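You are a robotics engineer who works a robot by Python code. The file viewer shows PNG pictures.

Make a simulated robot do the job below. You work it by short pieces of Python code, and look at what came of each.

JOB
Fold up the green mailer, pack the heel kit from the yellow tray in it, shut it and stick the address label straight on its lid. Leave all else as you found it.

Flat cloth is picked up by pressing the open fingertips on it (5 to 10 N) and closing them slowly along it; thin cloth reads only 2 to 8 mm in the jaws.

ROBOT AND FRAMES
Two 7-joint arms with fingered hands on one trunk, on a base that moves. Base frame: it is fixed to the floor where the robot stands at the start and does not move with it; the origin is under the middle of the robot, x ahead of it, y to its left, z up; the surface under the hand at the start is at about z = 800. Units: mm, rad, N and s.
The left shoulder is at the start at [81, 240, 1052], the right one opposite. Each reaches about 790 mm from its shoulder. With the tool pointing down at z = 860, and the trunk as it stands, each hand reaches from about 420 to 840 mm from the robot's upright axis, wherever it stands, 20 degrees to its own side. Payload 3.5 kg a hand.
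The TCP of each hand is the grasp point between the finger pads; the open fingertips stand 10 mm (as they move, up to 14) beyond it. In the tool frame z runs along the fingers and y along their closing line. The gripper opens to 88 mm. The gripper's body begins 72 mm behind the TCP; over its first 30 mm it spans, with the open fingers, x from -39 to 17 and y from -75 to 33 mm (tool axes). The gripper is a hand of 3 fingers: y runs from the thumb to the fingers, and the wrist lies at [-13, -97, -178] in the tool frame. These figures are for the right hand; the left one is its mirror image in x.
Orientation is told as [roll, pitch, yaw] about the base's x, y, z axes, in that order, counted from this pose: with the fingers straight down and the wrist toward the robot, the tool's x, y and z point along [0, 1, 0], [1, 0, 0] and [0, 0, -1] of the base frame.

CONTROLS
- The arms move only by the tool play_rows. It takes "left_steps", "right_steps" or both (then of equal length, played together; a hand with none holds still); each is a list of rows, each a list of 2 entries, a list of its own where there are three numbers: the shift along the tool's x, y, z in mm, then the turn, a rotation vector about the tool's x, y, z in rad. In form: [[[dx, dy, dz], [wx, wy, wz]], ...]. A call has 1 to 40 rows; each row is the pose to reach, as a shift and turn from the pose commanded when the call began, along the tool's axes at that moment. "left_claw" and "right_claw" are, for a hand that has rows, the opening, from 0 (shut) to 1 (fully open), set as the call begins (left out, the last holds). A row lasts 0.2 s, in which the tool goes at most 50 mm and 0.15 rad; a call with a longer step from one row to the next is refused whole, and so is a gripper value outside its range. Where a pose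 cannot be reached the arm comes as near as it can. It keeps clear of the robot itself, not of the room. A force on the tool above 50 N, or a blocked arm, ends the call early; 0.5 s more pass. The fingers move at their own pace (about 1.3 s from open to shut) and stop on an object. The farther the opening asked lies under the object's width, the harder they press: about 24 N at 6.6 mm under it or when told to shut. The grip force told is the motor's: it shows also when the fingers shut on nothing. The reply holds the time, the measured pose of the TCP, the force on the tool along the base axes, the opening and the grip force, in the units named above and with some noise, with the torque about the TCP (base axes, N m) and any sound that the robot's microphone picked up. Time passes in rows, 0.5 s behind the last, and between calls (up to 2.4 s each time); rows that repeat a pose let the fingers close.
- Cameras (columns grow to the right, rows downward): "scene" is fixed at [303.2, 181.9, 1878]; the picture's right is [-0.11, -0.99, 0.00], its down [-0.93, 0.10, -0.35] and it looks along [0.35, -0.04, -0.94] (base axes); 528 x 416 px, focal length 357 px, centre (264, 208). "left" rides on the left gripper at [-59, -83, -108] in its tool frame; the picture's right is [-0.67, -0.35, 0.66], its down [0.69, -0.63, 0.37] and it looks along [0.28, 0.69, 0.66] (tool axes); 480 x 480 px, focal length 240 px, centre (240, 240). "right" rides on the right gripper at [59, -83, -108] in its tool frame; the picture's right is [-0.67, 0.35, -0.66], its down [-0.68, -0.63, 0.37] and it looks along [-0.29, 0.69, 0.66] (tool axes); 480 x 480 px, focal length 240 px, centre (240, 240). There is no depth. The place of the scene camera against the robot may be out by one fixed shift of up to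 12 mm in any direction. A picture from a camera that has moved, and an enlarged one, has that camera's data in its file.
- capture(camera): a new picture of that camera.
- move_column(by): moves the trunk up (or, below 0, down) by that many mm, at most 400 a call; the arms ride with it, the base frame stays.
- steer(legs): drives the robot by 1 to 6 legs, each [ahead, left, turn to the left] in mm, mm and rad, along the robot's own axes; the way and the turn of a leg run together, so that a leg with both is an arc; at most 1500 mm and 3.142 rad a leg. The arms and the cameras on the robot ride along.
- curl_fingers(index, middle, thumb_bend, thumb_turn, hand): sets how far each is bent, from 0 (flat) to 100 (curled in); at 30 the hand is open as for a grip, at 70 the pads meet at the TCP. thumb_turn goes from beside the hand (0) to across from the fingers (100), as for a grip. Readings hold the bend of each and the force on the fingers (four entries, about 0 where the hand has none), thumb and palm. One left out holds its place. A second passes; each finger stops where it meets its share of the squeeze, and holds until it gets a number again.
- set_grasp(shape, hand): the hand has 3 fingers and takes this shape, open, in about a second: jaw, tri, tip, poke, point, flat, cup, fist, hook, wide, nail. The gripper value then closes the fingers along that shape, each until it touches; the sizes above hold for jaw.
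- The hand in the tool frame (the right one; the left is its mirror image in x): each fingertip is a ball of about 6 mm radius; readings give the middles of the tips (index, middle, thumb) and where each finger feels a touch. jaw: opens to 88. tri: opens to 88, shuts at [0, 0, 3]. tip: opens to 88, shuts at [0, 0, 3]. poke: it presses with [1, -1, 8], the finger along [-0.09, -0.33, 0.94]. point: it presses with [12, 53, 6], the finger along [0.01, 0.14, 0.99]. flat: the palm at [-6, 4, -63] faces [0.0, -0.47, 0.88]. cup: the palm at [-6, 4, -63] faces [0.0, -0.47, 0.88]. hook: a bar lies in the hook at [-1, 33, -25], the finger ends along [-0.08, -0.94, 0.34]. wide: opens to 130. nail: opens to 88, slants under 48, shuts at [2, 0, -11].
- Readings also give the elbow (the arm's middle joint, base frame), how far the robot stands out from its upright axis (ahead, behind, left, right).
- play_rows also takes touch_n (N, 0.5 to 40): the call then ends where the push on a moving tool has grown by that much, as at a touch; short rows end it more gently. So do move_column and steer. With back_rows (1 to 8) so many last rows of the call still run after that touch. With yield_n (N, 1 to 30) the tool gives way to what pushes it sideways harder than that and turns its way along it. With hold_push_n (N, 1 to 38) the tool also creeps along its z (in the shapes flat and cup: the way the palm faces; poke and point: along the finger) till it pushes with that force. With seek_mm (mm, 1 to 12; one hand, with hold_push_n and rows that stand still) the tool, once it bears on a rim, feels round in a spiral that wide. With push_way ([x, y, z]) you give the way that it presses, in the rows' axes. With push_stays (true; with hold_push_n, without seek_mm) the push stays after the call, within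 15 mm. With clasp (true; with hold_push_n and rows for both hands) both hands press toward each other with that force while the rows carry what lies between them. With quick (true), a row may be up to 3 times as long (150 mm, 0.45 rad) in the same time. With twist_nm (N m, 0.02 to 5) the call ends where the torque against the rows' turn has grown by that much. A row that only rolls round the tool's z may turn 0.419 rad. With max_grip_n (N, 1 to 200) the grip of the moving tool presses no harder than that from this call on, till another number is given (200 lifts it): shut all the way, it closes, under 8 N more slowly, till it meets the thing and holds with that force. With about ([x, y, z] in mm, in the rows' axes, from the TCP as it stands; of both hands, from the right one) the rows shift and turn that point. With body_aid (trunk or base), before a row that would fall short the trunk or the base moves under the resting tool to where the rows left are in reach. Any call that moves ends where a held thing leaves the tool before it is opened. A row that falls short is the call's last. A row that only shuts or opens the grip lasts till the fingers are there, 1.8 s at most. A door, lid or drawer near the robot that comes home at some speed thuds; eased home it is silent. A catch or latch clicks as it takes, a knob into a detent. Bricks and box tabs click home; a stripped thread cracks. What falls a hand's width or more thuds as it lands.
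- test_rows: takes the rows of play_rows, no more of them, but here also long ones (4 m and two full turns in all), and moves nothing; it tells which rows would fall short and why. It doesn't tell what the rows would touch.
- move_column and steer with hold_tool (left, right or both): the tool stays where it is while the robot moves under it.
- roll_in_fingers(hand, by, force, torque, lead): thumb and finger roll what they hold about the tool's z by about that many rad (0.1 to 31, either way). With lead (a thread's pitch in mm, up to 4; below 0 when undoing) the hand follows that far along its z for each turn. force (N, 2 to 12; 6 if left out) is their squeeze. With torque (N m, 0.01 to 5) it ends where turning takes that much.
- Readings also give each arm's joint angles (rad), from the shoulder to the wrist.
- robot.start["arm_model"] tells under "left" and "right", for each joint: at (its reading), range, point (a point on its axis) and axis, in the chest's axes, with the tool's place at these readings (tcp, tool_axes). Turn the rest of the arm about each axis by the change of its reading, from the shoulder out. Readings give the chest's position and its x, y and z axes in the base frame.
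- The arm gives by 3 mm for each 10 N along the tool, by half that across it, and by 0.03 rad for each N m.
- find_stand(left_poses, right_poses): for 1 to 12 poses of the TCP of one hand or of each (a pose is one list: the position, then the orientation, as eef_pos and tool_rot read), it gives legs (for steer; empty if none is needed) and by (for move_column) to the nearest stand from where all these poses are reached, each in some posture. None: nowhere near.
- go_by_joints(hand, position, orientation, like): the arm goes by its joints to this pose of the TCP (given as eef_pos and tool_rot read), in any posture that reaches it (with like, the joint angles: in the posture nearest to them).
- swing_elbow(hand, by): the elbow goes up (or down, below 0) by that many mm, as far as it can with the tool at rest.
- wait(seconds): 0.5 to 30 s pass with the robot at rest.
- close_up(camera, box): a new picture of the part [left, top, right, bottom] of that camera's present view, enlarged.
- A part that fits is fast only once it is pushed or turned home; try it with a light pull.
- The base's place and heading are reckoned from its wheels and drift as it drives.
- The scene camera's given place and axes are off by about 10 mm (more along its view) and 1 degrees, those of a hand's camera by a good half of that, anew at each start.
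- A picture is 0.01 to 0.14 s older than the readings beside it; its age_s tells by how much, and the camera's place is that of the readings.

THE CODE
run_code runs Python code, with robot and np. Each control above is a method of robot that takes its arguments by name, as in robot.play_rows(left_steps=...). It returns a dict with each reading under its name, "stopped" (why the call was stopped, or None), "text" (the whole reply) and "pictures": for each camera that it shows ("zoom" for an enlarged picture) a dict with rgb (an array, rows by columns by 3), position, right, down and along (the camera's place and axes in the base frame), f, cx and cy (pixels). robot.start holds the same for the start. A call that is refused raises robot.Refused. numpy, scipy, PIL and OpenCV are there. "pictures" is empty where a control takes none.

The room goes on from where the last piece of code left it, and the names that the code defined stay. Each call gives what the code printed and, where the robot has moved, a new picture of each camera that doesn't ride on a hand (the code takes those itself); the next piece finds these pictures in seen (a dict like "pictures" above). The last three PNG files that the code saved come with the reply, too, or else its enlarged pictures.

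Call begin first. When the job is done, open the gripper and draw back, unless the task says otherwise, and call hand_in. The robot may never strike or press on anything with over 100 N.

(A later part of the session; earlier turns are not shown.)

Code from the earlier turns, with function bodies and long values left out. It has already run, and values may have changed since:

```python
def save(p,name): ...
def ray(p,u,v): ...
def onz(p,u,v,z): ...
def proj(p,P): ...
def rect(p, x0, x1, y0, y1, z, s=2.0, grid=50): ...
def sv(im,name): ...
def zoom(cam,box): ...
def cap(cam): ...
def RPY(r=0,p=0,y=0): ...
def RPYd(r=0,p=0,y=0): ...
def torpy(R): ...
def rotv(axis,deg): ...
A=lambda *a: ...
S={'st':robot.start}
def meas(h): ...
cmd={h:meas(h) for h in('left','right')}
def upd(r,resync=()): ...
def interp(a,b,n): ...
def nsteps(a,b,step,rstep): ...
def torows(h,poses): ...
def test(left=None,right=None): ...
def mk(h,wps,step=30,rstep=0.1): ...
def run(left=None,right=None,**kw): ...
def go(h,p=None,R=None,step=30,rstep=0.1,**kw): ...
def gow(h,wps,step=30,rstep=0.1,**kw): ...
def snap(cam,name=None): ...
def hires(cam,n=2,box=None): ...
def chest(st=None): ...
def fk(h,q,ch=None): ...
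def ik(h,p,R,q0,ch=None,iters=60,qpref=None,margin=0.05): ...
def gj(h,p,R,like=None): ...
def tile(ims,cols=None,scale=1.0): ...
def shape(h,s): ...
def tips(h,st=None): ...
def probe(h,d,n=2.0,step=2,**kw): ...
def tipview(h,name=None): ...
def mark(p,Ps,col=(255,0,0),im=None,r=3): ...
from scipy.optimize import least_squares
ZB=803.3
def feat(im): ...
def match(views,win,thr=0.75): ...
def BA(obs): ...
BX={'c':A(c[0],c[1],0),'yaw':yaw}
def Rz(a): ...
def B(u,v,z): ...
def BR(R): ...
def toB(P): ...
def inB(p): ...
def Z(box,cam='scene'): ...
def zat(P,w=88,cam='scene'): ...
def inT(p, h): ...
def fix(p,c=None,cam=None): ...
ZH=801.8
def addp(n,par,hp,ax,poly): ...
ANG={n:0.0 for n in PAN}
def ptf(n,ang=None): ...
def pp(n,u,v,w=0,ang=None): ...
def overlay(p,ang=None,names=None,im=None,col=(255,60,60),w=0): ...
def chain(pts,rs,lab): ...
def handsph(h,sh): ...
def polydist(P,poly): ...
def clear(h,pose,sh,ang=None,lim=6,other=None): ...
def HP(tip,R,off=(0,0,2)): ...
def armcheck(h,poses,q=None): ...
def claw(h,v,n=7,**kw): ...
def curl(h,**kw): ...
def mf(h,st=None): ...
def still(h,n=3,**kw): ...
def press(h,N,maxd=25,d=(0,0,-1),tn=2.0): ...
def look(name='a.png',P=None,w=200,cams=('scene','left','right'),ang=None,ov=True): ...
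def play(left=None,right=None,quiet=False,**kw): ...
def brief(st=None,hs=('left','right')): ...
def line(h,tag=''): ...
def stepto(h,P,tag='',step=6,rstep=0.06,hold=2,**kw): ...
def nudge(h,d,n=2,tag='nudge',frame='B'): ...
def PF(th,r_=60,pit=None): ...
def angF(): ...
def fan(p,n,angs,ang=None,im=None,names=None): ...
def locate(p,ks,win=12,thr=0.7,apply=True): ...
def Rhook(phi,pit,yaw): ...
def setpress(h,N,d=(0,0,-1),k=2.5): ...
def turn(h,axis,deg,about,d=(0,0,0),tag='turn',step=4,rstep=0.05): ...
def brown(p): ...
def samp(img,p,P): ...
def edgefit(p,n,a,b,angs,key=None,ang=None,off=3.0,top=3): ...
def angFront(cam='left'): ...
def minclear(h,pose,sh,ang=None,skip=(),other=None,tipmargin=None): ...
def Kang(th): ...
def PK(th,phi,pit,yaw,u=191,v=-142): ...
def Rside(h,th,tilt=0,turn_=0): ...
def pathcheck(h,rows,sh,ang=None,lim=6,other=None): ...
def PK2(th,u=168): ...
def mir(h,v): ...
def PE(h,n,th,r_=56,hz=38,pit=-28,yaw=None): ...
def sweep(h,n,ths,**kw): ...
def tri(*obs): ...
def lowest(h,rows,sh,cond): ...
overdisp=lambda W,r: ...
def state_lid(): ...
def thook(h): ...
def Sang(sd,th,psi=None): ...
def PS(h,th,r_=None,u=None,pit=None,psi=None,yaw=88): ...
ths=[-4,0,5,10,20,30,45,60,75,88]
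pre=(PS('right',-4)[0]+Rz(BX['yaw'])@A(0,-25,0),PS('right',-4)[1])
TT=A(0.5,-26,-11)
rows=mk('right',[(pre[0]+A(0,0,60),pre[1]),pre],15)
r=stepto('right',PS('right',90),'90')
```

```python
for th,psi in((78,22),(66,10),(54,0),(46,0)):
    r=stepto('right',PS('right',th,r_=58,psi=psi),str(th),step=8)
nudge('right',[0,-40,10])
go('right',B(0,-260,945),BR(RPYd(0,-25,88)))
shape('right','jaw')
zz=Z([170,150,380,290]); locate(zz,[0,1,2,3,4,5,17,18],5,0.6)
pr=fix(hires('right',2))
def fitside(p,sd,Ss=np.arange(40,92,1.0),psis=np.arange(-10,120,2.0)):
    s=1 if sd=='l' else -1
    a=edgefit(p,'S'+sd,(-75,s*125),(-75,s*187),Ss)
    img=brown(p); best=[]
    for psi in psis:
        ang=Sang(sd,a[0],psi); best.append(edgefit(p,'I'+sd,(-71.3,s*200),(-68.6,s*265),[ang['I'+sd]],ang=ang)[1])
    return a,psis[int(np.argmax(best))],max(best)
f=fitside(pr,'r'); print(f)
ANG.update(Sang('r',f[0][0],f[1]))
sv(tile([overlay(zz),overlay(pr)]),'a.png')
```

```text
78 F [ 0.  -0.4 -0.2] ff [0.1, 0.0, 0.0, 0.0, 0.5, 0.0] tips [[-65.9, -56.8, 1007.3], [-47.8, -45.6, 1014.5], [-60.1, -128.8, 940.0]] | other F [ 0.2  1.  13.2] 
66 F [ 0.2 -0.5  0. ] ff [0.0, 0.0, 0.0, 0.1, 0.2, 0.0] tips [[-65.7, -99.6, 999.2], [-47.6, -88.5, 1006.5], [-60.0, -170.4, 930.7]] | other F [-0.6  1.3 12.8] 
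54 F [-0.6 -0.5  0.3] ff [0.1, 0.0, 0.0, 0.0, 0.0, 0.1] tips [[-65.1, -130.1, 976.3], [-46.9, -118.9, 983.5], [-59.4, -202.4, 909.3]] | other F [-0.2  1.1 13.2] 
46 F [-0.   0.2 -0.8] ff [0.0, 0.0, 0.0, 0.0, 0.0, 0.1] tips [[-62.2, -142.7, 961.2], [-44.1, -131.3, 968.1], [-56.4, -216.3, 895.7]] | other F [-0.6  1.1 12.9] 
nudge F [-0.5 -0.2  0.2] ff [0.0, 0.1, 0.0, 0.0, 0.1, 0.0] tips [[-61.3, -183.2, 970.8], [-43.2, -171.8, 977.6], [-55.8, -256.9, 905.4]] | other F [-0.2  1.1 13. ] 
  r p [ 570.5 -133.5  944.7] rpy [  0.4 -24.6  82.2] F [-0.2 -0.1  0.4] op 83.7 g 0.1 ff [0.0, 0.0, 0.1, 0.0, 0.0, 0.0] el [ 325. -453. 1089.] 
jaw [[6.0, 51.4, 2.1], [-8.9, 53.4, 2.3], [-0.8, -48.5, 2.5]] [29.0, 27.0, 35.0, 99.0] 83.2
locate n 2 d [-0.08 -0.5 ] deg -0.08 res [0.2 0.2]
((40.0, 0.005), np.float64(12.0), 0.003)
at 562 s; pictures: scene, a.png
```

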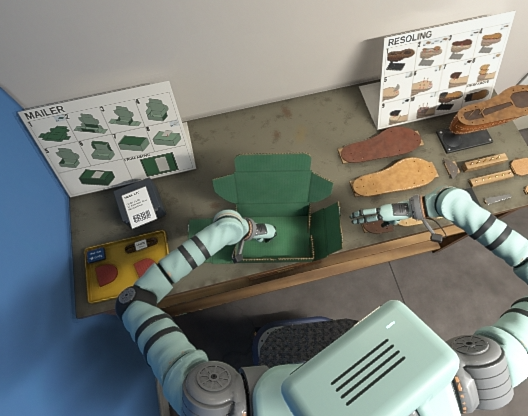

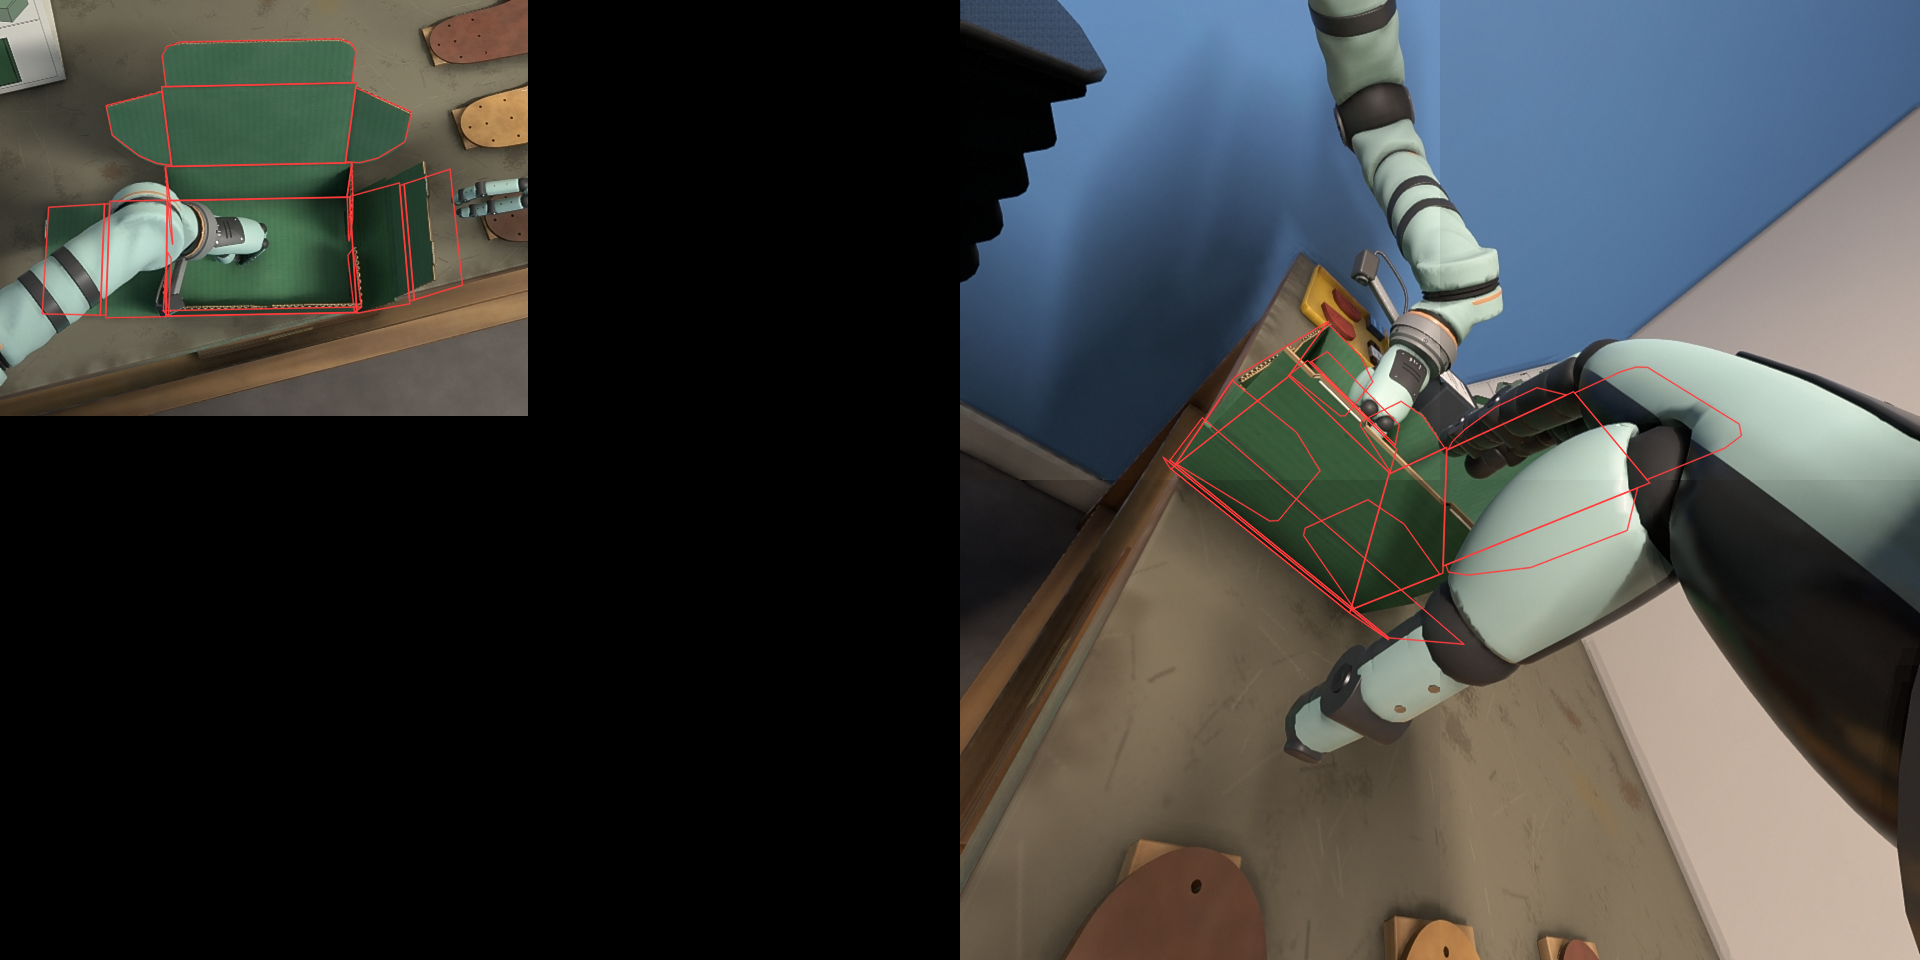

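```python
def fitpts(obs,f,x0):
    def res(x): return np.concatenate([proj(p,pp(n,u,v,0,f(x)))-np.array(uv) for p,n,u,v,uv in obs])
    s=least_squares(res,np.array(x0,float),diff_step=1e-3); print('fit',s.x,'res',np.round(s.fun,1)); return f(s.x)
a=fitpts([(zz,'Ir',68.5,-267,(425,163)),(zz,'Ir',-68.5,-267,(434,281)),(pr,'Ir',-68.5,-267,(327,349))],lambda x:Sang('r',x[0],x[1]),[55,10])
ANG.update(a)
# fingertip centre (mean of index and middle) and thumb tip vs claw value
CL=[0,0.05,0.4,1.0]; FY=[1.5,8,23.5,50]; TY=[-4,-8,-24.5,-50]
def jawtips(c): return A(-2,np.interp(c,CL,FY),3),A(0,np.interp(c,CL,TY),2)
def RollAng(sd,S_,psi):
    R_=min(psi*0.53,90); return {'S'+sd:S_,'R'+sd:R_,'I'+sd:psi-R_}
def PRoll(h,S_,psi,r_,pit,c,u=-5):
    sd=h[0]; s=1 if sd=='l' else -1
    return HP(pp('I'+sd,u,s*(195.9+r_),-7.5,RollAng(sd,S_,psi)),BR(RPYd(0,pit,-s*90)),mir(h,jawtips(c)[0]))
holdL2=HP(B(-5,62,ZB+6),BR(RPYd(0,0,-80)))
roll=[(45,5,60,-25,1),(54,8,60,-25,1),(65,25,60,-25,1),(78,36,59,-25,1),(90,40,58,-25,1),(90,60,57,-25,1),(90,80,55,-25,.85),(90,95,54,-22,.7),(90,110,53,-18,.63),(90,125,52,-12,.57),(90,140,51,-7,.48),(90,155,50,-3,.37),(90,168,50,0,.25),(90,180,50,0,.12)]
for S_,psi,r_,pit,c in roll:
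    P=PRoll('right',S_,psi,r_,pit,c); th=toB(P[0]+P[1]@jawtips(c)[1])
    print(S_,psi,np.round(P[0]),'thumb s,z',np.round([th[1]+116,th[2]-ZH]),clear('right',P,c,RollAng('r',max(S_,54),psi),lim=5,other=(holdL2,'shut')))
print(clear('left',holdL2,'shut',lim=10))
```

```text
fit [58.45  8.96] res [-1.9 -1.5  0.5 -1.1 -3.  -2.5]
45 5 [ 563. -135.  881.] thumb s,z [-192.   56.] []
54 8 [ 565. -116.  898.] thumb s,z [-172.   73.] ['Ir:md -5.0']
65 25 [568. -74. 916.] thumb s,z [-131.   92.] ['Ir:md_tip 0.0']
78 36 [572. -32. 919.] thumb s,z [-88.  94.] ['Ir:md_tip 0.0']
90 40 [575.  -1. 912.] thumb s,z [-57.  87.] ['Ir:md_tip 0.0']
90 60 [577.  14. 897.] thumb s,z [-42.  73.] ['Ir:md_tip -0.0']
90 80 [578.  28. 881.] thumb s,z [-22.  59.] ['Ir:md_tip -0.1']
90 95 [579.  36. 871.] thumb s,z [-9. 53.] ['Sr:th_tip 0.0', 'Ir:md_tip -0.7']
90 110 [579.  37. 860.] thumb s,z [-7. 46.] ['Sr:th_tip -3.2', 'Rr:th 4.2', 'Ir:md_tip -1.3']
90 125 [578.  34. 851.] thumb s,z [-9. 40.] ['Sr:th_tip -2.2', 'Rr:th 4.7', 'Ir:md_tip -1.9']
90 140 [578.  29. 842.] thumb s,z [-10.  35.] ['Sr:th_tip -2.0', 'Ir:md_tip -2.7']
90 155 [577.  24. 836.] thumb s,z [-11.  31.] ['Sr:th_tip -1.9', 'Ir:md_tip -3.8']
90 168 [577.  19. 831.] thumb s,z [-10.  27.] ['eFr:ix_tip 3.8', 'Sr:th_tip -3.2', 'Ir:md_tip -4.8']
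90 180 [577.  15. 828.] thumb s,z [-8. 24.] ['eFr:ix_tip -6.0', 'eKr:md_tip 0.2', 'Sr:th_tip -5.4', 'Ir:ix_tip -6.0']
['base:ix_tip 0.0', 'table:ix_tip 3.0']
at 562 s; pictures: none, as the robot has not moved
```

```python
def jawtips(c): y=44*c+5.8; return A(-2,y,3),A(0,-y,2)
def solvec(h,psi,r_,pit,gap=9.0):
    s=1 if h=='left' else -1
    cs=np.linspace(0,1,201); e=[]
    for c in cs:
        P=PRoll(h,90,psi,r_,pit,c); th=toB(P[0]+P[1]@mir(h,jawtips(c)[1])); e.append(s*th[1]-116-gap)
    return float(cs[np.argmin(np.abs(e))])
print([clear('right',PRoll('right',*a),a[-1],RollAng('r',a[0],a[1]),lim=-20,other=(meas('left'),'shut')) for a in roll[5:11]])
r=play(left=[cmd['left']]*5,hold_push_n=15,push_stays=True)
rows=mk('right',[PRoll('right',*roll[0])],15); pathcheck('right',rows,1.0); run(right=rows)
for a in[(57,9,60,-25,1)]+roll[2:6]:
    r=stepto('right',PRoll('right',*a),str(a[:2]),step=6); print('     ',r.get('right_touch'))
look(ang=RollAng('r',90,60))
```

```text
[[], [], [], [], [], []]
  l p [592.8 151.1 812.7] rpy [  0.1  -0.4 -80.2] F [-0.8  1.1 14.8] op 0.2 g 9.8 ff [0.0, 0.0, 0.0, 0.1, 0.1, 0.0] el [ 408.  472. 1033.] 
 path right 5 rows; close: [] ... 
  r p [ 562.7 -134.5  881.2] rpy [  0.2 -25.3  84.7] F [-0.4  0.1  0.2] op 80.6 g 0.1 ff [0.1, 0.0, 0.1, 0.0, 0.0, 0.1] el [ 316. -446. 1051.] 
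(57, 9) F [ 0.2 -0.1 -0. ] ff [0.0, 0.0, 0.0, 0.0, 0.0, 0.0] tips [[-11.6, -190.5, 921.6], [2.2, -189.2, 921.5], [-6.9, -280.1, 880.4]] | other F [-0.7  0.6 15.3] 
      None
(65, 25) F [-0.1  0.2 -0. ] ff [0.0, 0.2, 0.1, 0.0, 0.0, 0.0] tips [[-11.9, -156.4, 936.8], [1.9, -155.2, 936.7], [-7.1, -246.1, 895.6]] | other F [-0.9  0.8 15.6] 
      None
(78, 36) F [ 0.2 -0.4 -0.3] ff [0.0, 0.6, 0.1, 0.1, 0.1, 0.0] tips [[-12.2, -114.8, 937.6], [1.6, -113.5, 937.5], [-7.5, -204.5, 896.4]] | other F [-1.1  0.2 15. ] 
      [None, [-8.8, 54.5, 7.2], None]
(90, 40) F [-0.6 -1.9  0.8] ff [0.0, 2.1, 0.0, 0.0, 0.0, 0.0] tips [[-12.5, -83.8, 930.0], [1.3, -82.5, 930.0], [-7.6, -173.4, 888.7]] | other F [-1.2  1.  15.2] 
      [None, [-7.0, 52.2, 10.0], None]
(90, 60) F [ 0.1 -1.7  1.4] ff [0.0, 1.6, 0.1, 0.0, 0.1, 0.0] tips [[-11.9, -68.0, 915.8], [1.3, -66.7, 915.8], [-7.0, -157.6, 874.3]] | other F [-0.8  0.3 15.7] 
      [None, [-7.8, 52.6, 10.4], None]
at 576 s; pictures: scene, a.png
```

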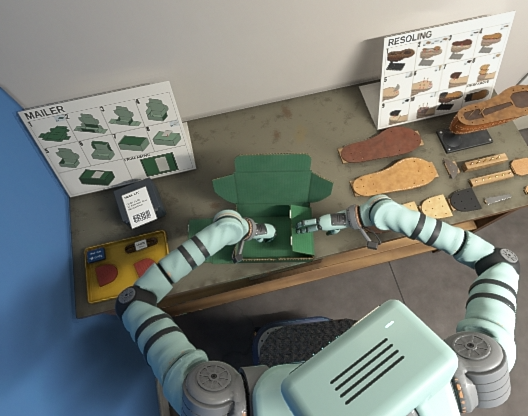

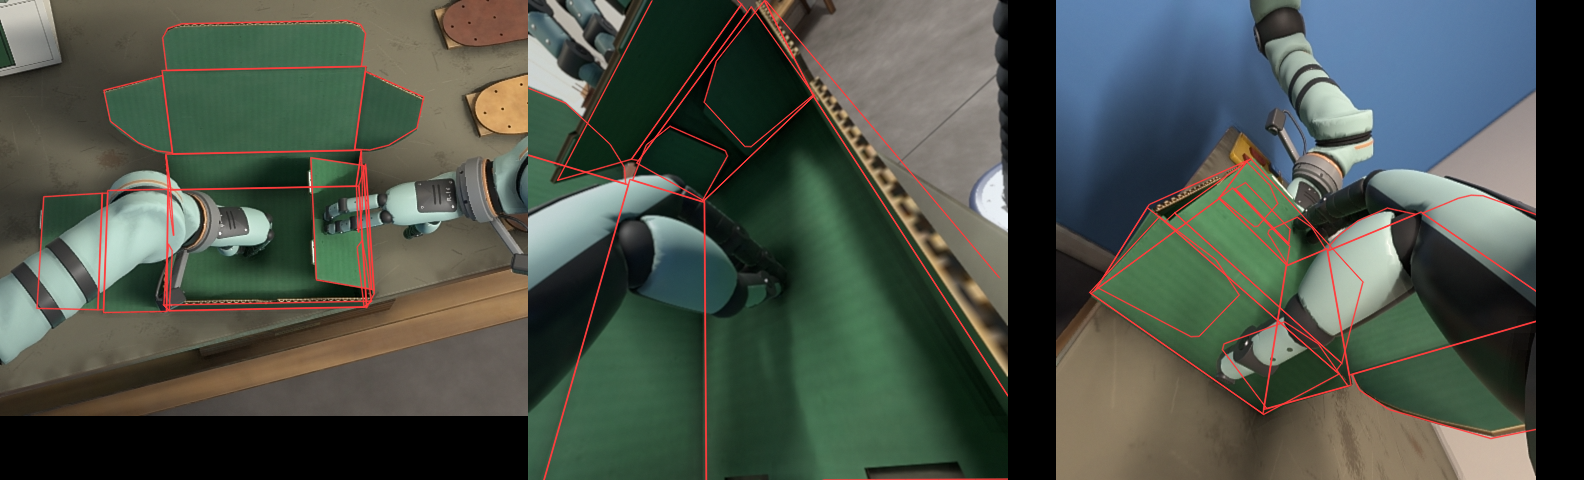

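```python
def rollstep(h,psi,r_,pit,gap=9.0,c=None,**kw):
    c=solvec(h,psi,r_,pit,gap) if c is None else c
    P=PRoll(h,90,psi,r_,pit,c); r=stepto(h,P,f'{psi} c={c:.2f}',step=5,**{h+'_claw':c},**kw); print('     ',r.get(h+'_touch'),r[h+'_opening']); return r
rollstep('right',75,56,-25,c=0.9,max_grip_n=20)
rollstep('right',88,55,-24,gap=14)
rollstep('right',100,54,-21,gap=10)
look('b.png',ang=RollAng('r',90,100))
rollstep('right',112,53,-17)
rollstep('right',125,52,-12)
look(ang=RollAng('r',90,125))
```

```text
75 c=0.90 F [-0.3 -0.9  1.8] ff [0.1, 1.9, 0.0, 0.1, 0.1, 0.0] tips [[-11.7, -60.3, 902.5], [2.5, -61.5, 901.0], [-7.2, -144.1, 864.1]] | other F [-0.7  0.3 15.1] 
      [None, [-9.4, 45.9, 9.7], None] 77.9
88 c=0.78 F [-0.  -0.9  3.2] ff [0.4, 2.4, 0.0, 0.0, 0.0, 0.0] tips [[-12.0, -56.7, 889.3], [2.0, -54.7, 890.0], [-7.0, -130.2, 856.2]] | other F [-1.   0.1 15.3] 
      [[4.7, 37.7, 8.3], [-8.8, 42.1, 9.8], None] 69.1
100 c=0.71 F [ 0.  -1.2  2.9] ff [0.2, 1.4, 0.0, 0.0, 0.0, 0.0] tips [[-12.2, -55.5, 878.7], [1.2, -55.6, 877.3], [-7.1, -128.2, 850.7]] | other F [-0.4  0.6 14.9] 
      [None, [-9.9, 38.2, 8.9], None] 62.7
112 c=0.66 F [-0.2 -0.1  4.5] ff [3.1, 0.5, 0.0, 0.0, 0.0, 0.0] tips [[-13.2, -59.3, 866.0], [1.2, -56.4, 865.9], [-7.4, -122.1, 845.6]] | other F [ 0.1  0.3 15. ] 
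      [[4.2, 32.0, 6.7], [-8.6, 32.9, 6.5], None] 56.7
125 c=0.58 F [-0.1  0.7 12.2] ff [7.2, 3.8, 0.1, 0.0, 1.0, 0.0] tips [[-13.6, -60.6, 858.0], [0.7, -57.7, 859.2], [-8.6, -120.6, 844.5]] | other F [ 0.6 -0.4 14.7] 
      [[5.0, 31.6, 6.3], [-9.4, 34.7, 9.0], [0.6, -23.3, 3.9]] 50.8
at 584 s; pictures: scene, b.png, a.png
```

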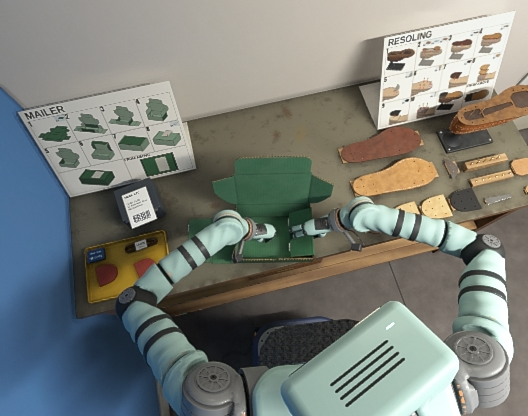

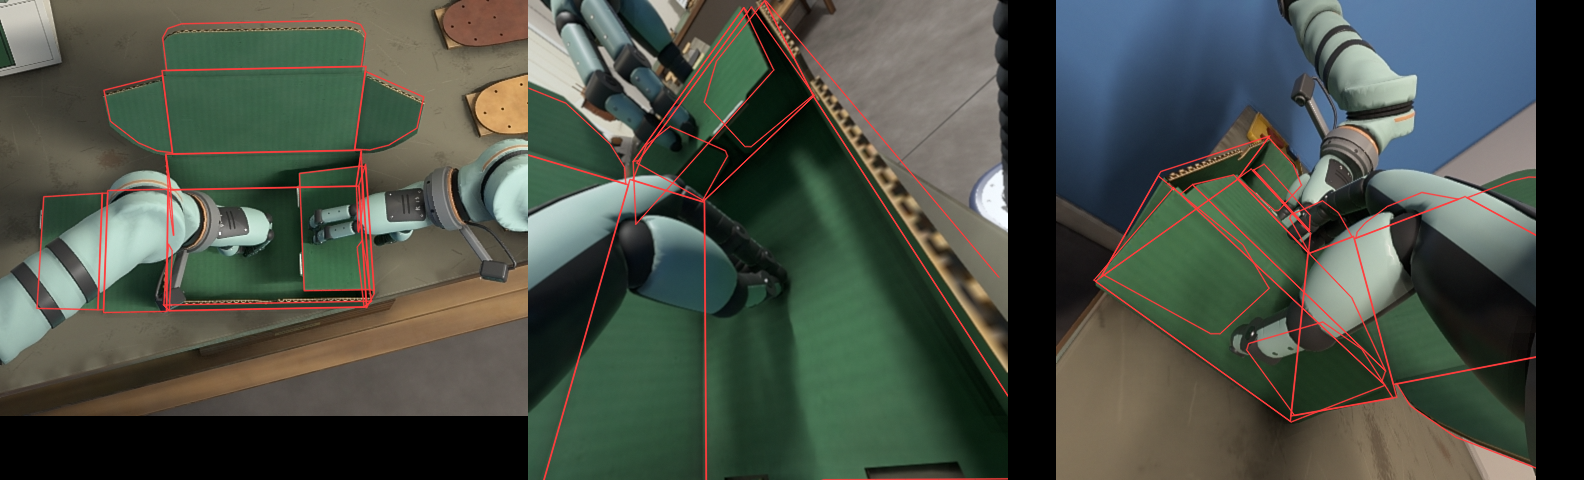

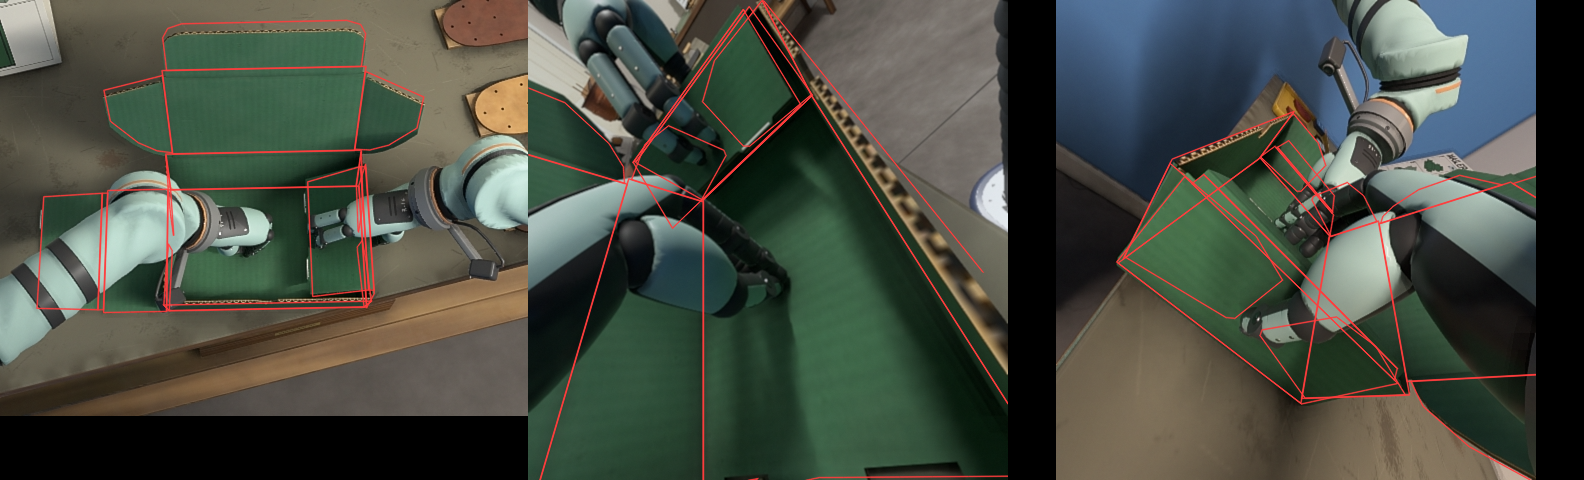

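```python
z1=zat(B(40,-112,872),70); z2=zat(B(40,-112,860),130,'left'); z3=zat(B(-40,-112,865),130,'right')
sv(tile([z1['rgb'],z2['rgb'],z3['rgb']]),'b.png')
rollstep('right',108,53,-18,gap=8.5)
k,d,zz=state_lid(); print(k,d)
pl=fix(hires('left',2)); print(angFront('scene'),edgefit(pl,'F',(-147.3,-110),(-147.3,110),np.arange(60,110,0.25)))
ANG['K']=k[0]; ANG['dr']=d[0]
look(ang=RollAng('r',90,108))
```

```text
108 c=0.66 F [ 0.1 -0.4  1. ] ff [0.2, 0.8, 0.0, 0.0, 0.4, 0.0] tips [[-12.3, -55.9, 868.9], [2.0, -55.8, 869.4], [-6.9, -121.7, 848.5]] | other F [-0.9 -0.  14.6] 
      [None, [-9.0, 34.1, 7.5], [-0.1, -27.3, 5.4]] 58.8
(77.2, 0.027) (16.5, 0.016)
(84.5, 0.09) (92.5, 0.028)
at 585 s; pictures: scene, b.png, a.png
```

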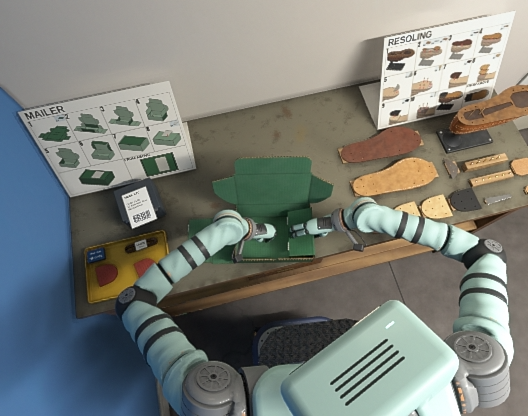

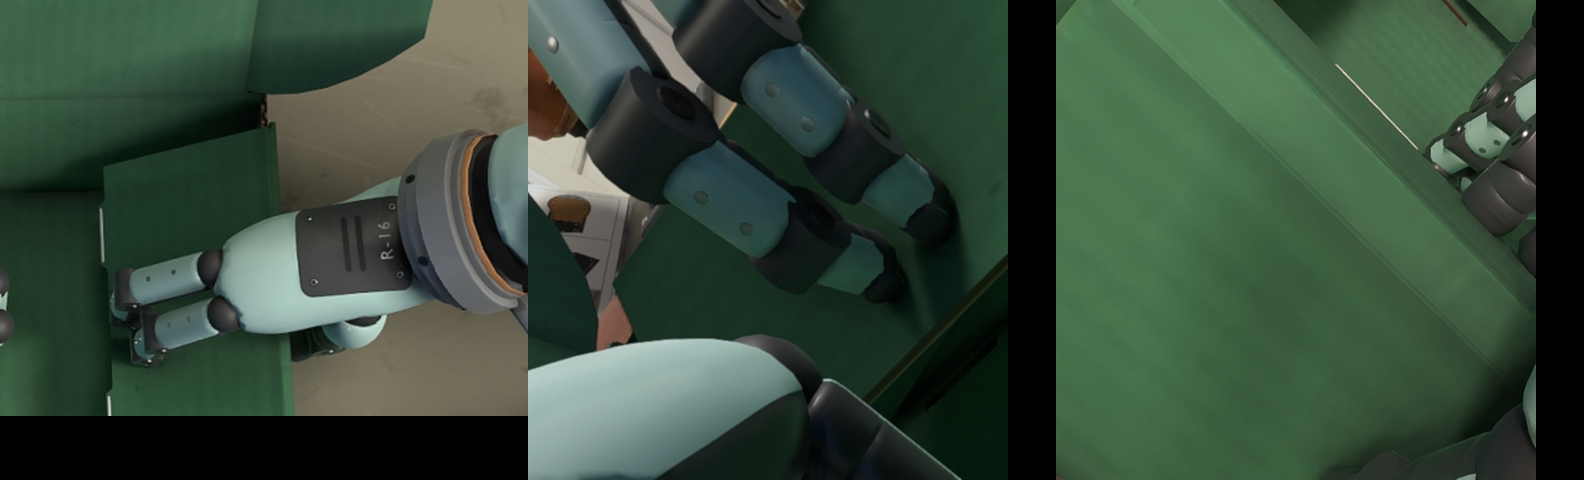

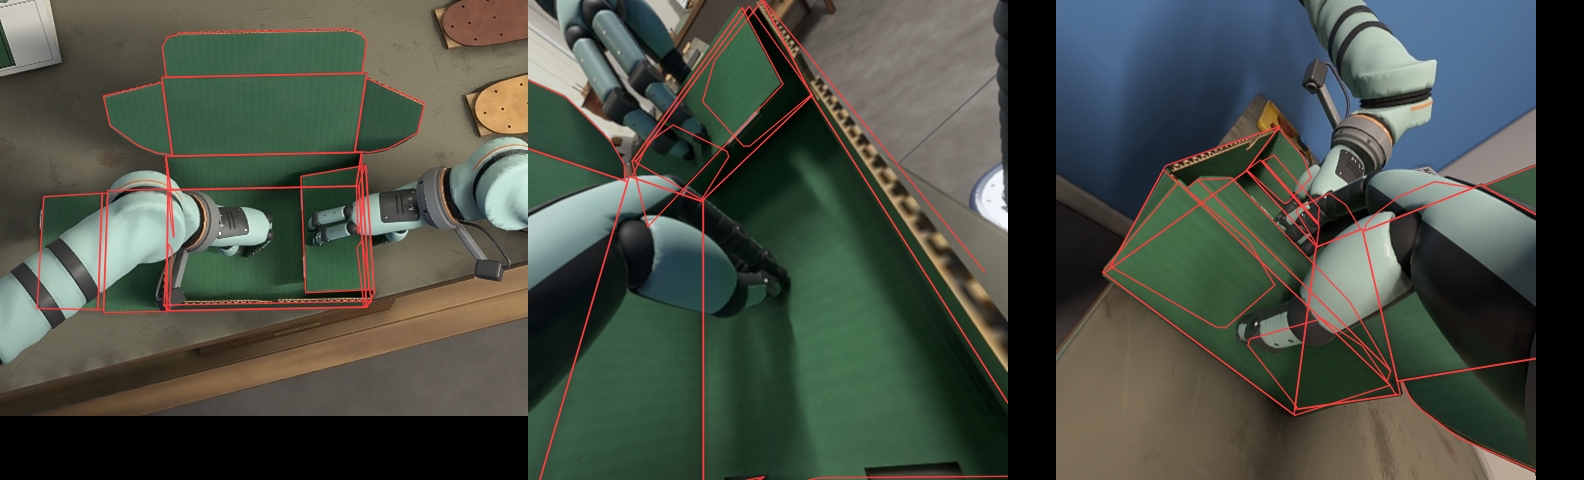

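```python
ANG.update(RollAng('r',90,106)); ANG['F']=84.5
def PEar(n,w,wall):
    k=1 if n[1]=='K' else -1
    R=BR(rotv((0,1,0),-12 if k>0 else 0)@RPYd(0,-5,-88))
    return HP(pp(n,k*(74.2+48),112.7+50,0,{n[1]:wall}),R,(2,-1.5,3))
for w in(77,91): print(w,np.round(toB(PEar('eKl',0,w)[0])),clear('left',PEar('eKl',0,w),0.3,{'K':w},lim=12,other=(meas('right'),0.66)))
nudge('left',[0,0,20]); line('right')
go('left',cmd['left'][0]+A(0,0,75),left_claw=0.35)
P=PEar('eKl',0,77)
rows=mk('left',[(P[0]+A(0,0,50),P[1]),P],12); pathcheck('left',rows,0.35); run(left=rows)
look()
```

```text
77 [ 34. 107. 862.] ['eKl:th_tip 5.5']
91 [ 21. 107. 852.] ['eKl:th_tip 5.5']
   ! left off by [-0.6  1.8 -7.6] 0.005
nudge F [-0.  -0.4  0.3] ff [0.1, 0.0, 0.1, 0.0, 0.0, 0.1] tips [[-7.7, 24.4, 822.2], [4.8, 27.6, 822.3], [-4.0, 29.0, 824.1]] | other F [-0.1 -0.   0.8] 
 F [-0.1 -0.   0.8] ff [0.0, 1.0, 0.1, 0.0, 0.9, 0.0] tips [[-11.8, -56.1, 867.8], [2.0, -56.8, 866.3], [-6.3, -121.0, 847.3]] | other F [-0.  -0.4  0.3] 
  l p [593.3 151.9 900.7] rpy [  0.2  -0.1 -80.2] F [0.1 0.6 0.8] op 30.2 g 0.1 ff [0.0, 0.1, 0.1, 0.0, 0.0, 0.0] el [ 422.  493. 1085.] 
 path left 13 rows; close: [] ... 
  l p [637.5 231.2 861.9] rpy [ 12.1  -5.1 -94.3] F [ 0.5  0.1 -0.3] op 31.3 g 0.0 ff [0.1, 0.0, 0.0, 0.0, 0.1, 0.0] el [ 383.  509. 1053.]
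at 592 s; pictures: scene, a.png
```

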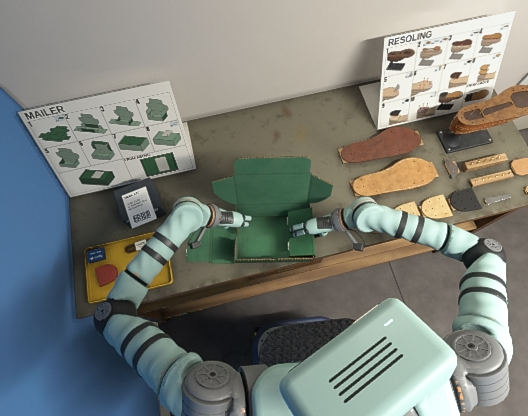

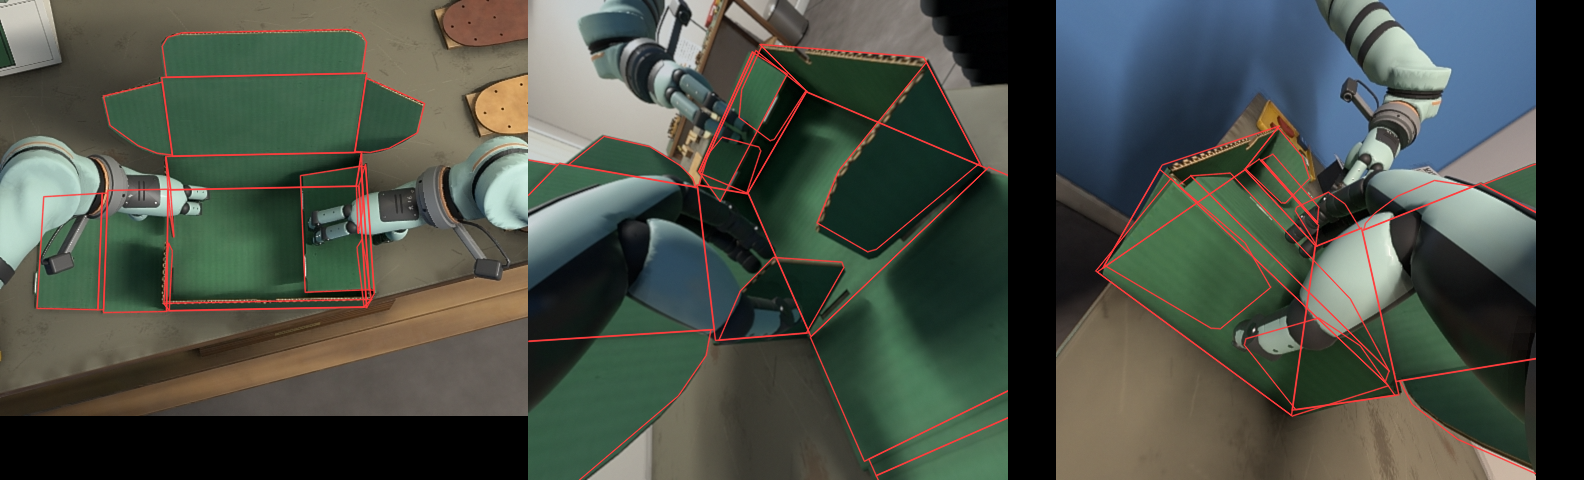

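```python
claw('left',0.0,n=10,max_grip_n=6); line('left')
for w in(82,87,91):
    stepto('left',PEar('eKl',0,w),str(w),step=3)
k,d,zz=state_lid(); print(k,d)
look(ang={'K':k[0]})
```

```text
left claw 0.0 [[-5.2, 1.6, 2.5], [9.2, 2.2, 2.7], [0.5, -9.1, 3.0]] [70.0, 71.0, 68.0, 100.0] 0.1 6.1
 F [0.2 0.1 0.2] ff [3.5, 2.7, 0.0, 0.1, 6.3, 0.1] tips [[29.1, 106.1, 858.4], [43.3, 106.0, 861.3], [34.6, 117.0, 858.2]] | other F [0.  0.2 1. ] 
82 F [ 0.6 -0.2  0.5] ff [3.6, 2.4, 0.0, 0.1, 6.3, 0.1] tips [[25.9, 102.3, 856.9], [39.1, 104.2, 860.9], [30.5, 115.1, 857.8]] | other F [-0.2 -0.1  0.5] 
87 F [0.7 0.2 0.9] ff [3.7, 2.8, 0.0, 0.0, 6.4, 0.1] tips [[20.3, 103.0, 852.9], [33.5, 104.7, 856.9], [22.8, 116.1, 853.7]] | other F [-0.3  0.5  1. ] 
91 F [1.9 0.1 3.2] ff [3.9, 2.9, 0.0, 0.0, 6.7, 0.1] tips [[17.6, 102.1, 849.2], [30.8, 103.9, 853.2], [21.0, 114.2, 850.8]] | other F [-0.  -0.1  0.7] 
(88.0, 0.035) (15.0, 0.024)
at 599 s; pictures: scene, a.png
```

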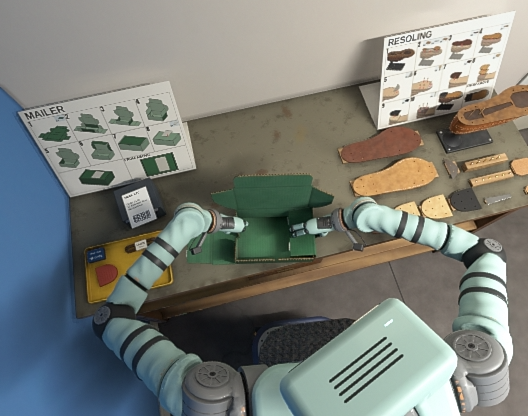

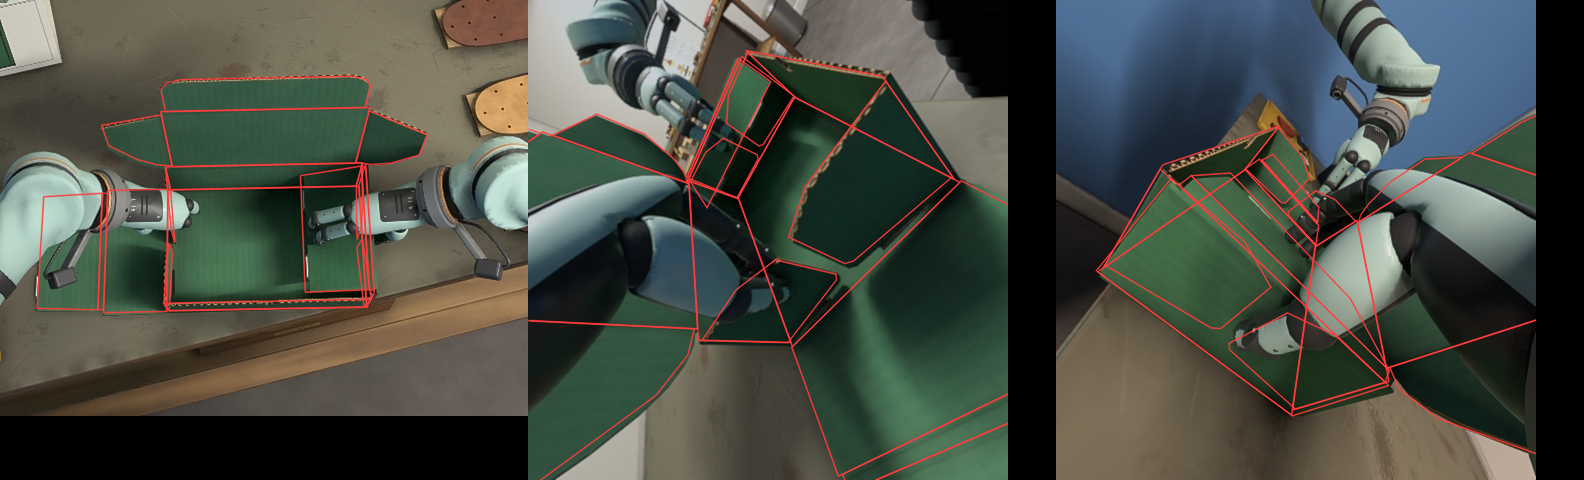

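```python
ANG['K']=89
for psi,r_,pit in((118,52,-15),(128,52,-11),(138,51,-8)):
    r=rollstep('right',psi,r_,pit)
    if np.linalg.norm(mf('right'))>9: break
look(ang=RollAng('r',90,psi))
```

```text
118 c=0.62 F [0.5 0.  1.4] ff [0.5, 0.6, 0.0, 0.0, 0.0, 0.0] tips [[-12.3, -60.2, 858.8], [2.0, -60.1, 857.4], [-7.1, -125.6, 841.7]] | other F [ 1.5 -0.1  3. ] 
      [[4.9, 29.6, 7.1], [-9.5, 30.0, 6.7], None] 54.6
128 c=0.57 F [0.1 0.  1.2] ff [0.6, 0.6, 0.0, 0.0, 0.1, 0.1] tips [[-13.0, -63.3, 849.8], [0.4, -63.6, 849.9], [-7.9, -125.4, 837.7]] | other F [ 1.  -0.3  2.7] 
      [[4.8, 26.0, 7.5], [-8.4, 27.1, 6.5], None] 50.9
138 c=0.50 F [0.4 0.4 0.8] ff [0.7, 0.4, 0.0, 0.1, 0.0, 0.0] tips [[-13.7, -69.8, 843.4], [1.6, -68.5, 842.8], [-8.0, -126.9, 835.2]] | other F [ 1.1 -0.2  2.6] 
      [[4.8, 24.4, 5.5], [-9.9, 24.7, 5.5], None] 45.2
at 603 s; pictures: scene, a.png
```

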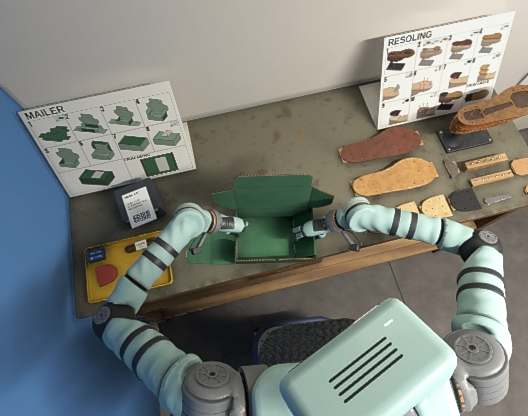

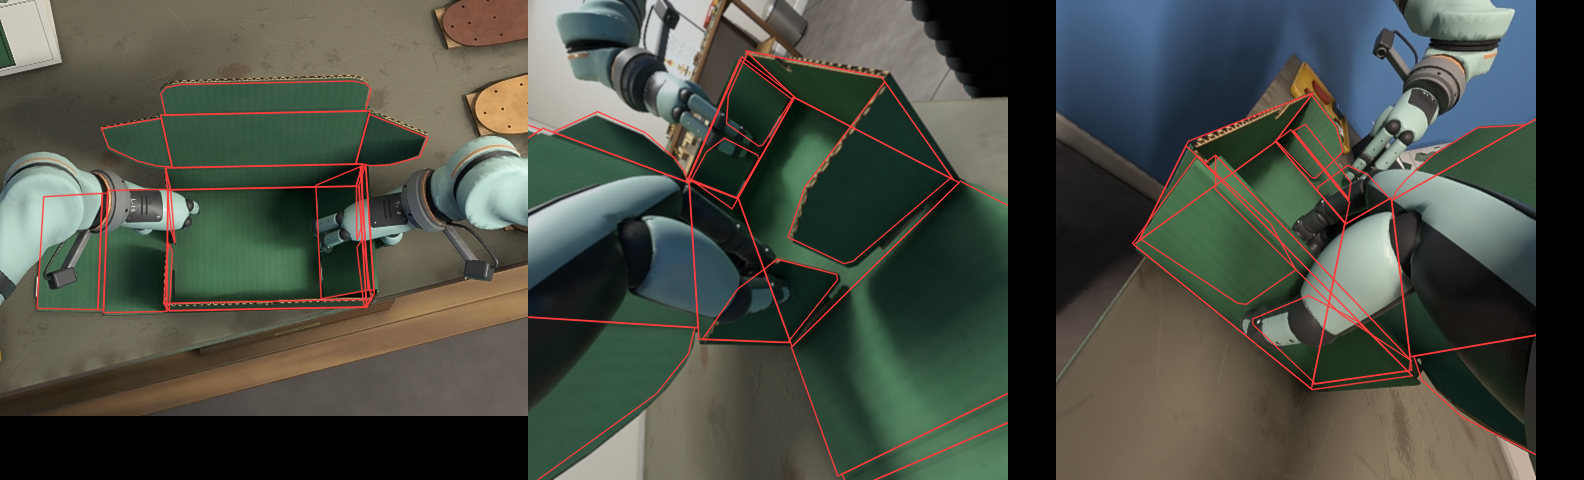

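```python
for psi,r_,pit in((147,51,-5),(156,50,-3),(164,50,0),(171,50,0)):
    r=rollstep('right',psi,r_,pit,gap=7.5)
    if np.linalg.norm(mf('right'))>9 or max(r['right_finger forces'])>12: break
look(ang=RollAng('r',90,psi))
z2=zat(B(-30,-105,815),130,'left'); sv(z2['rgb'],'b.png')
```

```text
147 c=0.42 F [-0.  -0.8  0.6] ff [1.6, 0.2, 0.0, 0.0, 3.6, 0.0] tips [[-12.6, -78.5, 835.1], [1.0, -77.4, 835.2], [-7.8, -119.1, 832.6]] | other F [ 1.3 -0.2  2.5] 
      [[4.6, 16.7, 5.1], None, [-0.3, -16.2, 1.7]] 32.0
156 c=0.34 F [-0.9 -0.5  1.1] ff [1.1, 0.3, 0.0, 0.0, 1.6, 0.1] tips [[-12.2, -84.6, 831.6], [2.6, -83.9, 831.9], [-6.8, -119.2, 831.0]] | other F [0.2 0.2 1.4] 
      [[5.4, 13.9, 5.5], [-9.3, 13.8, 4.7], [0.1, -11.4, 2.1]] 25.6
164 c=0.27 F [-0.3 -0.6 -0.1] ff [1.2, 0.3, 0.0, 0.0, 0.7, 0.0] tips [[-12.3, -90.0, 829.2], [1.3, -88.9, 828.3], [-7.1, -117.2, 829.2]] | other F [0.1 0.1 1.8] 
      [[4.8, 9.6, 3.0], [-8.3, 9.6, 3.9], [0.1, -5.8, 2.5]] 18.1
171 c=0.20 F [-0.6  1.2  1.6] ff [1.0, 0.7, 0.1, 0.0, 0.2, 0.0] tips [[-12.2, -92.0, 826.0], [1.3, -91.5, 825.6], [-7.2, -119.9, 826.5]] | other F [-0.3  0.1  1.5] 
      [[5.4, 10.2, 4.4], [-8.8, 10.2, 4.0], None] 18.1
at 608 s; pictures: scene, a.png, b.png
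```

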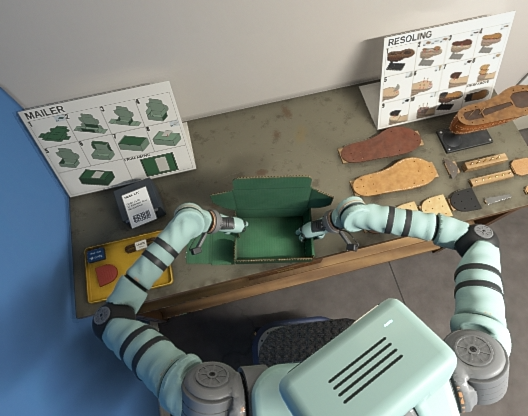

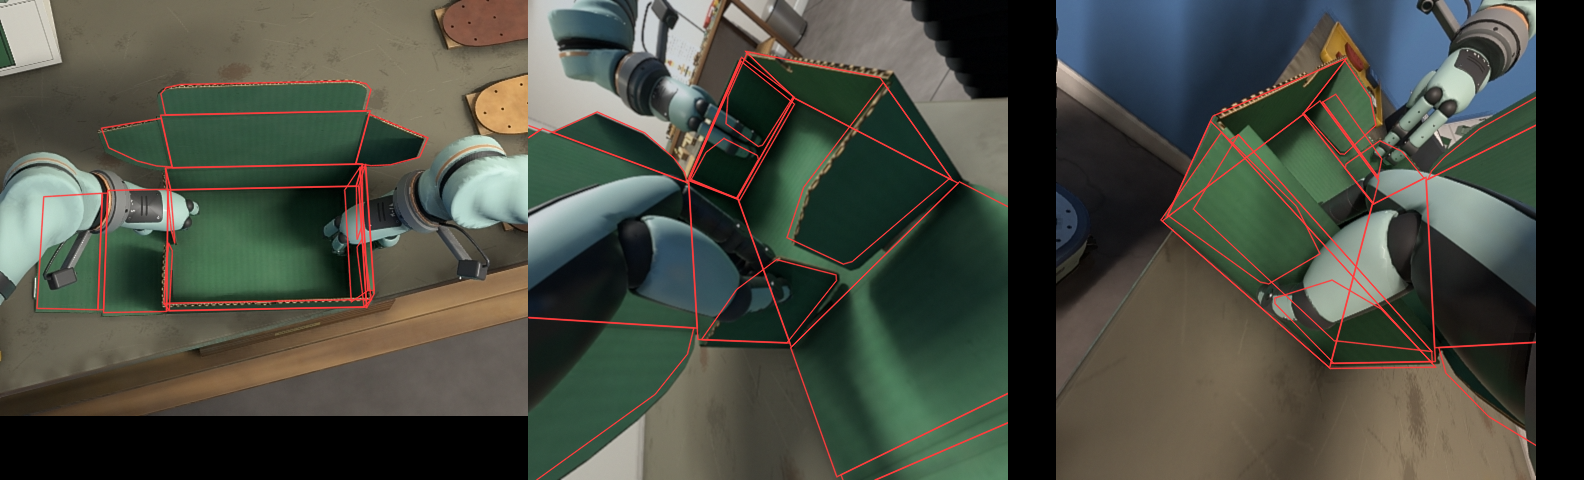

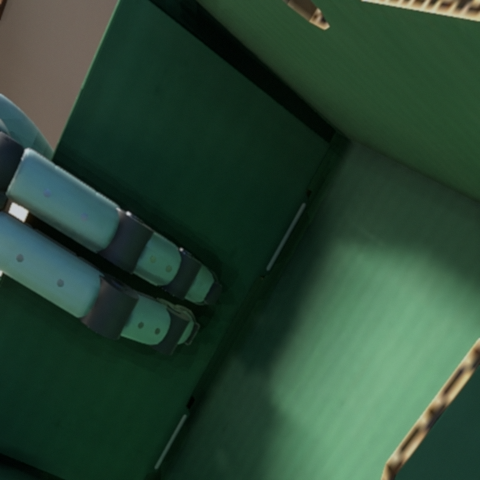

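```python
P=(cmd['right'][0]+Rz(BX['yaw'])@A(0,-3,0),cmd['right'][1])
r=stepto('right',P,'sq',step=1.5,hold=4,right_claw=0.11,max_grip_n=15); print(r['right_opening'],r['right_grip_force'])
z2=zat(B(-30,-105,815),130,'left')
r=stepto('right',cmd['right'],'sq',hold=6,right_claw=0.0,max_grip_n=20); print(r['right_opening'],r['right_grip_force'])
z3=zat(B(-30,-105,815),130,'left'); sv(tile([z2['rgb'],z3['rgb']]),'b.png')
look(ang=RollAng('r',90,180))
```

```text
sq F [-0.1 -0.2  0.1] ff [4.7, 2.1, 0.0, 0.0, 6.9, 0.1] tips [[-12.0, -101.7, 825.5], [2.2, -100.1, 825.5], [-7.4, -118.5, 826.8]] | other F [0.1 0.1 1.4] 
11.0 6.8
sq F [-0.1 -0.  -0.2] ff [11.4, 4.6, 0.0, 0.0, 15.7, 0.1] tips [[-11.4, -102.7, 826.4], [1.3, -100.5, 825.5], [-7.3, -116.5, 826.9]] | other F [0.1 0.3 1.3] 
10.4 20.0
at 611 s; pictures: scene, b.png, a.png
```

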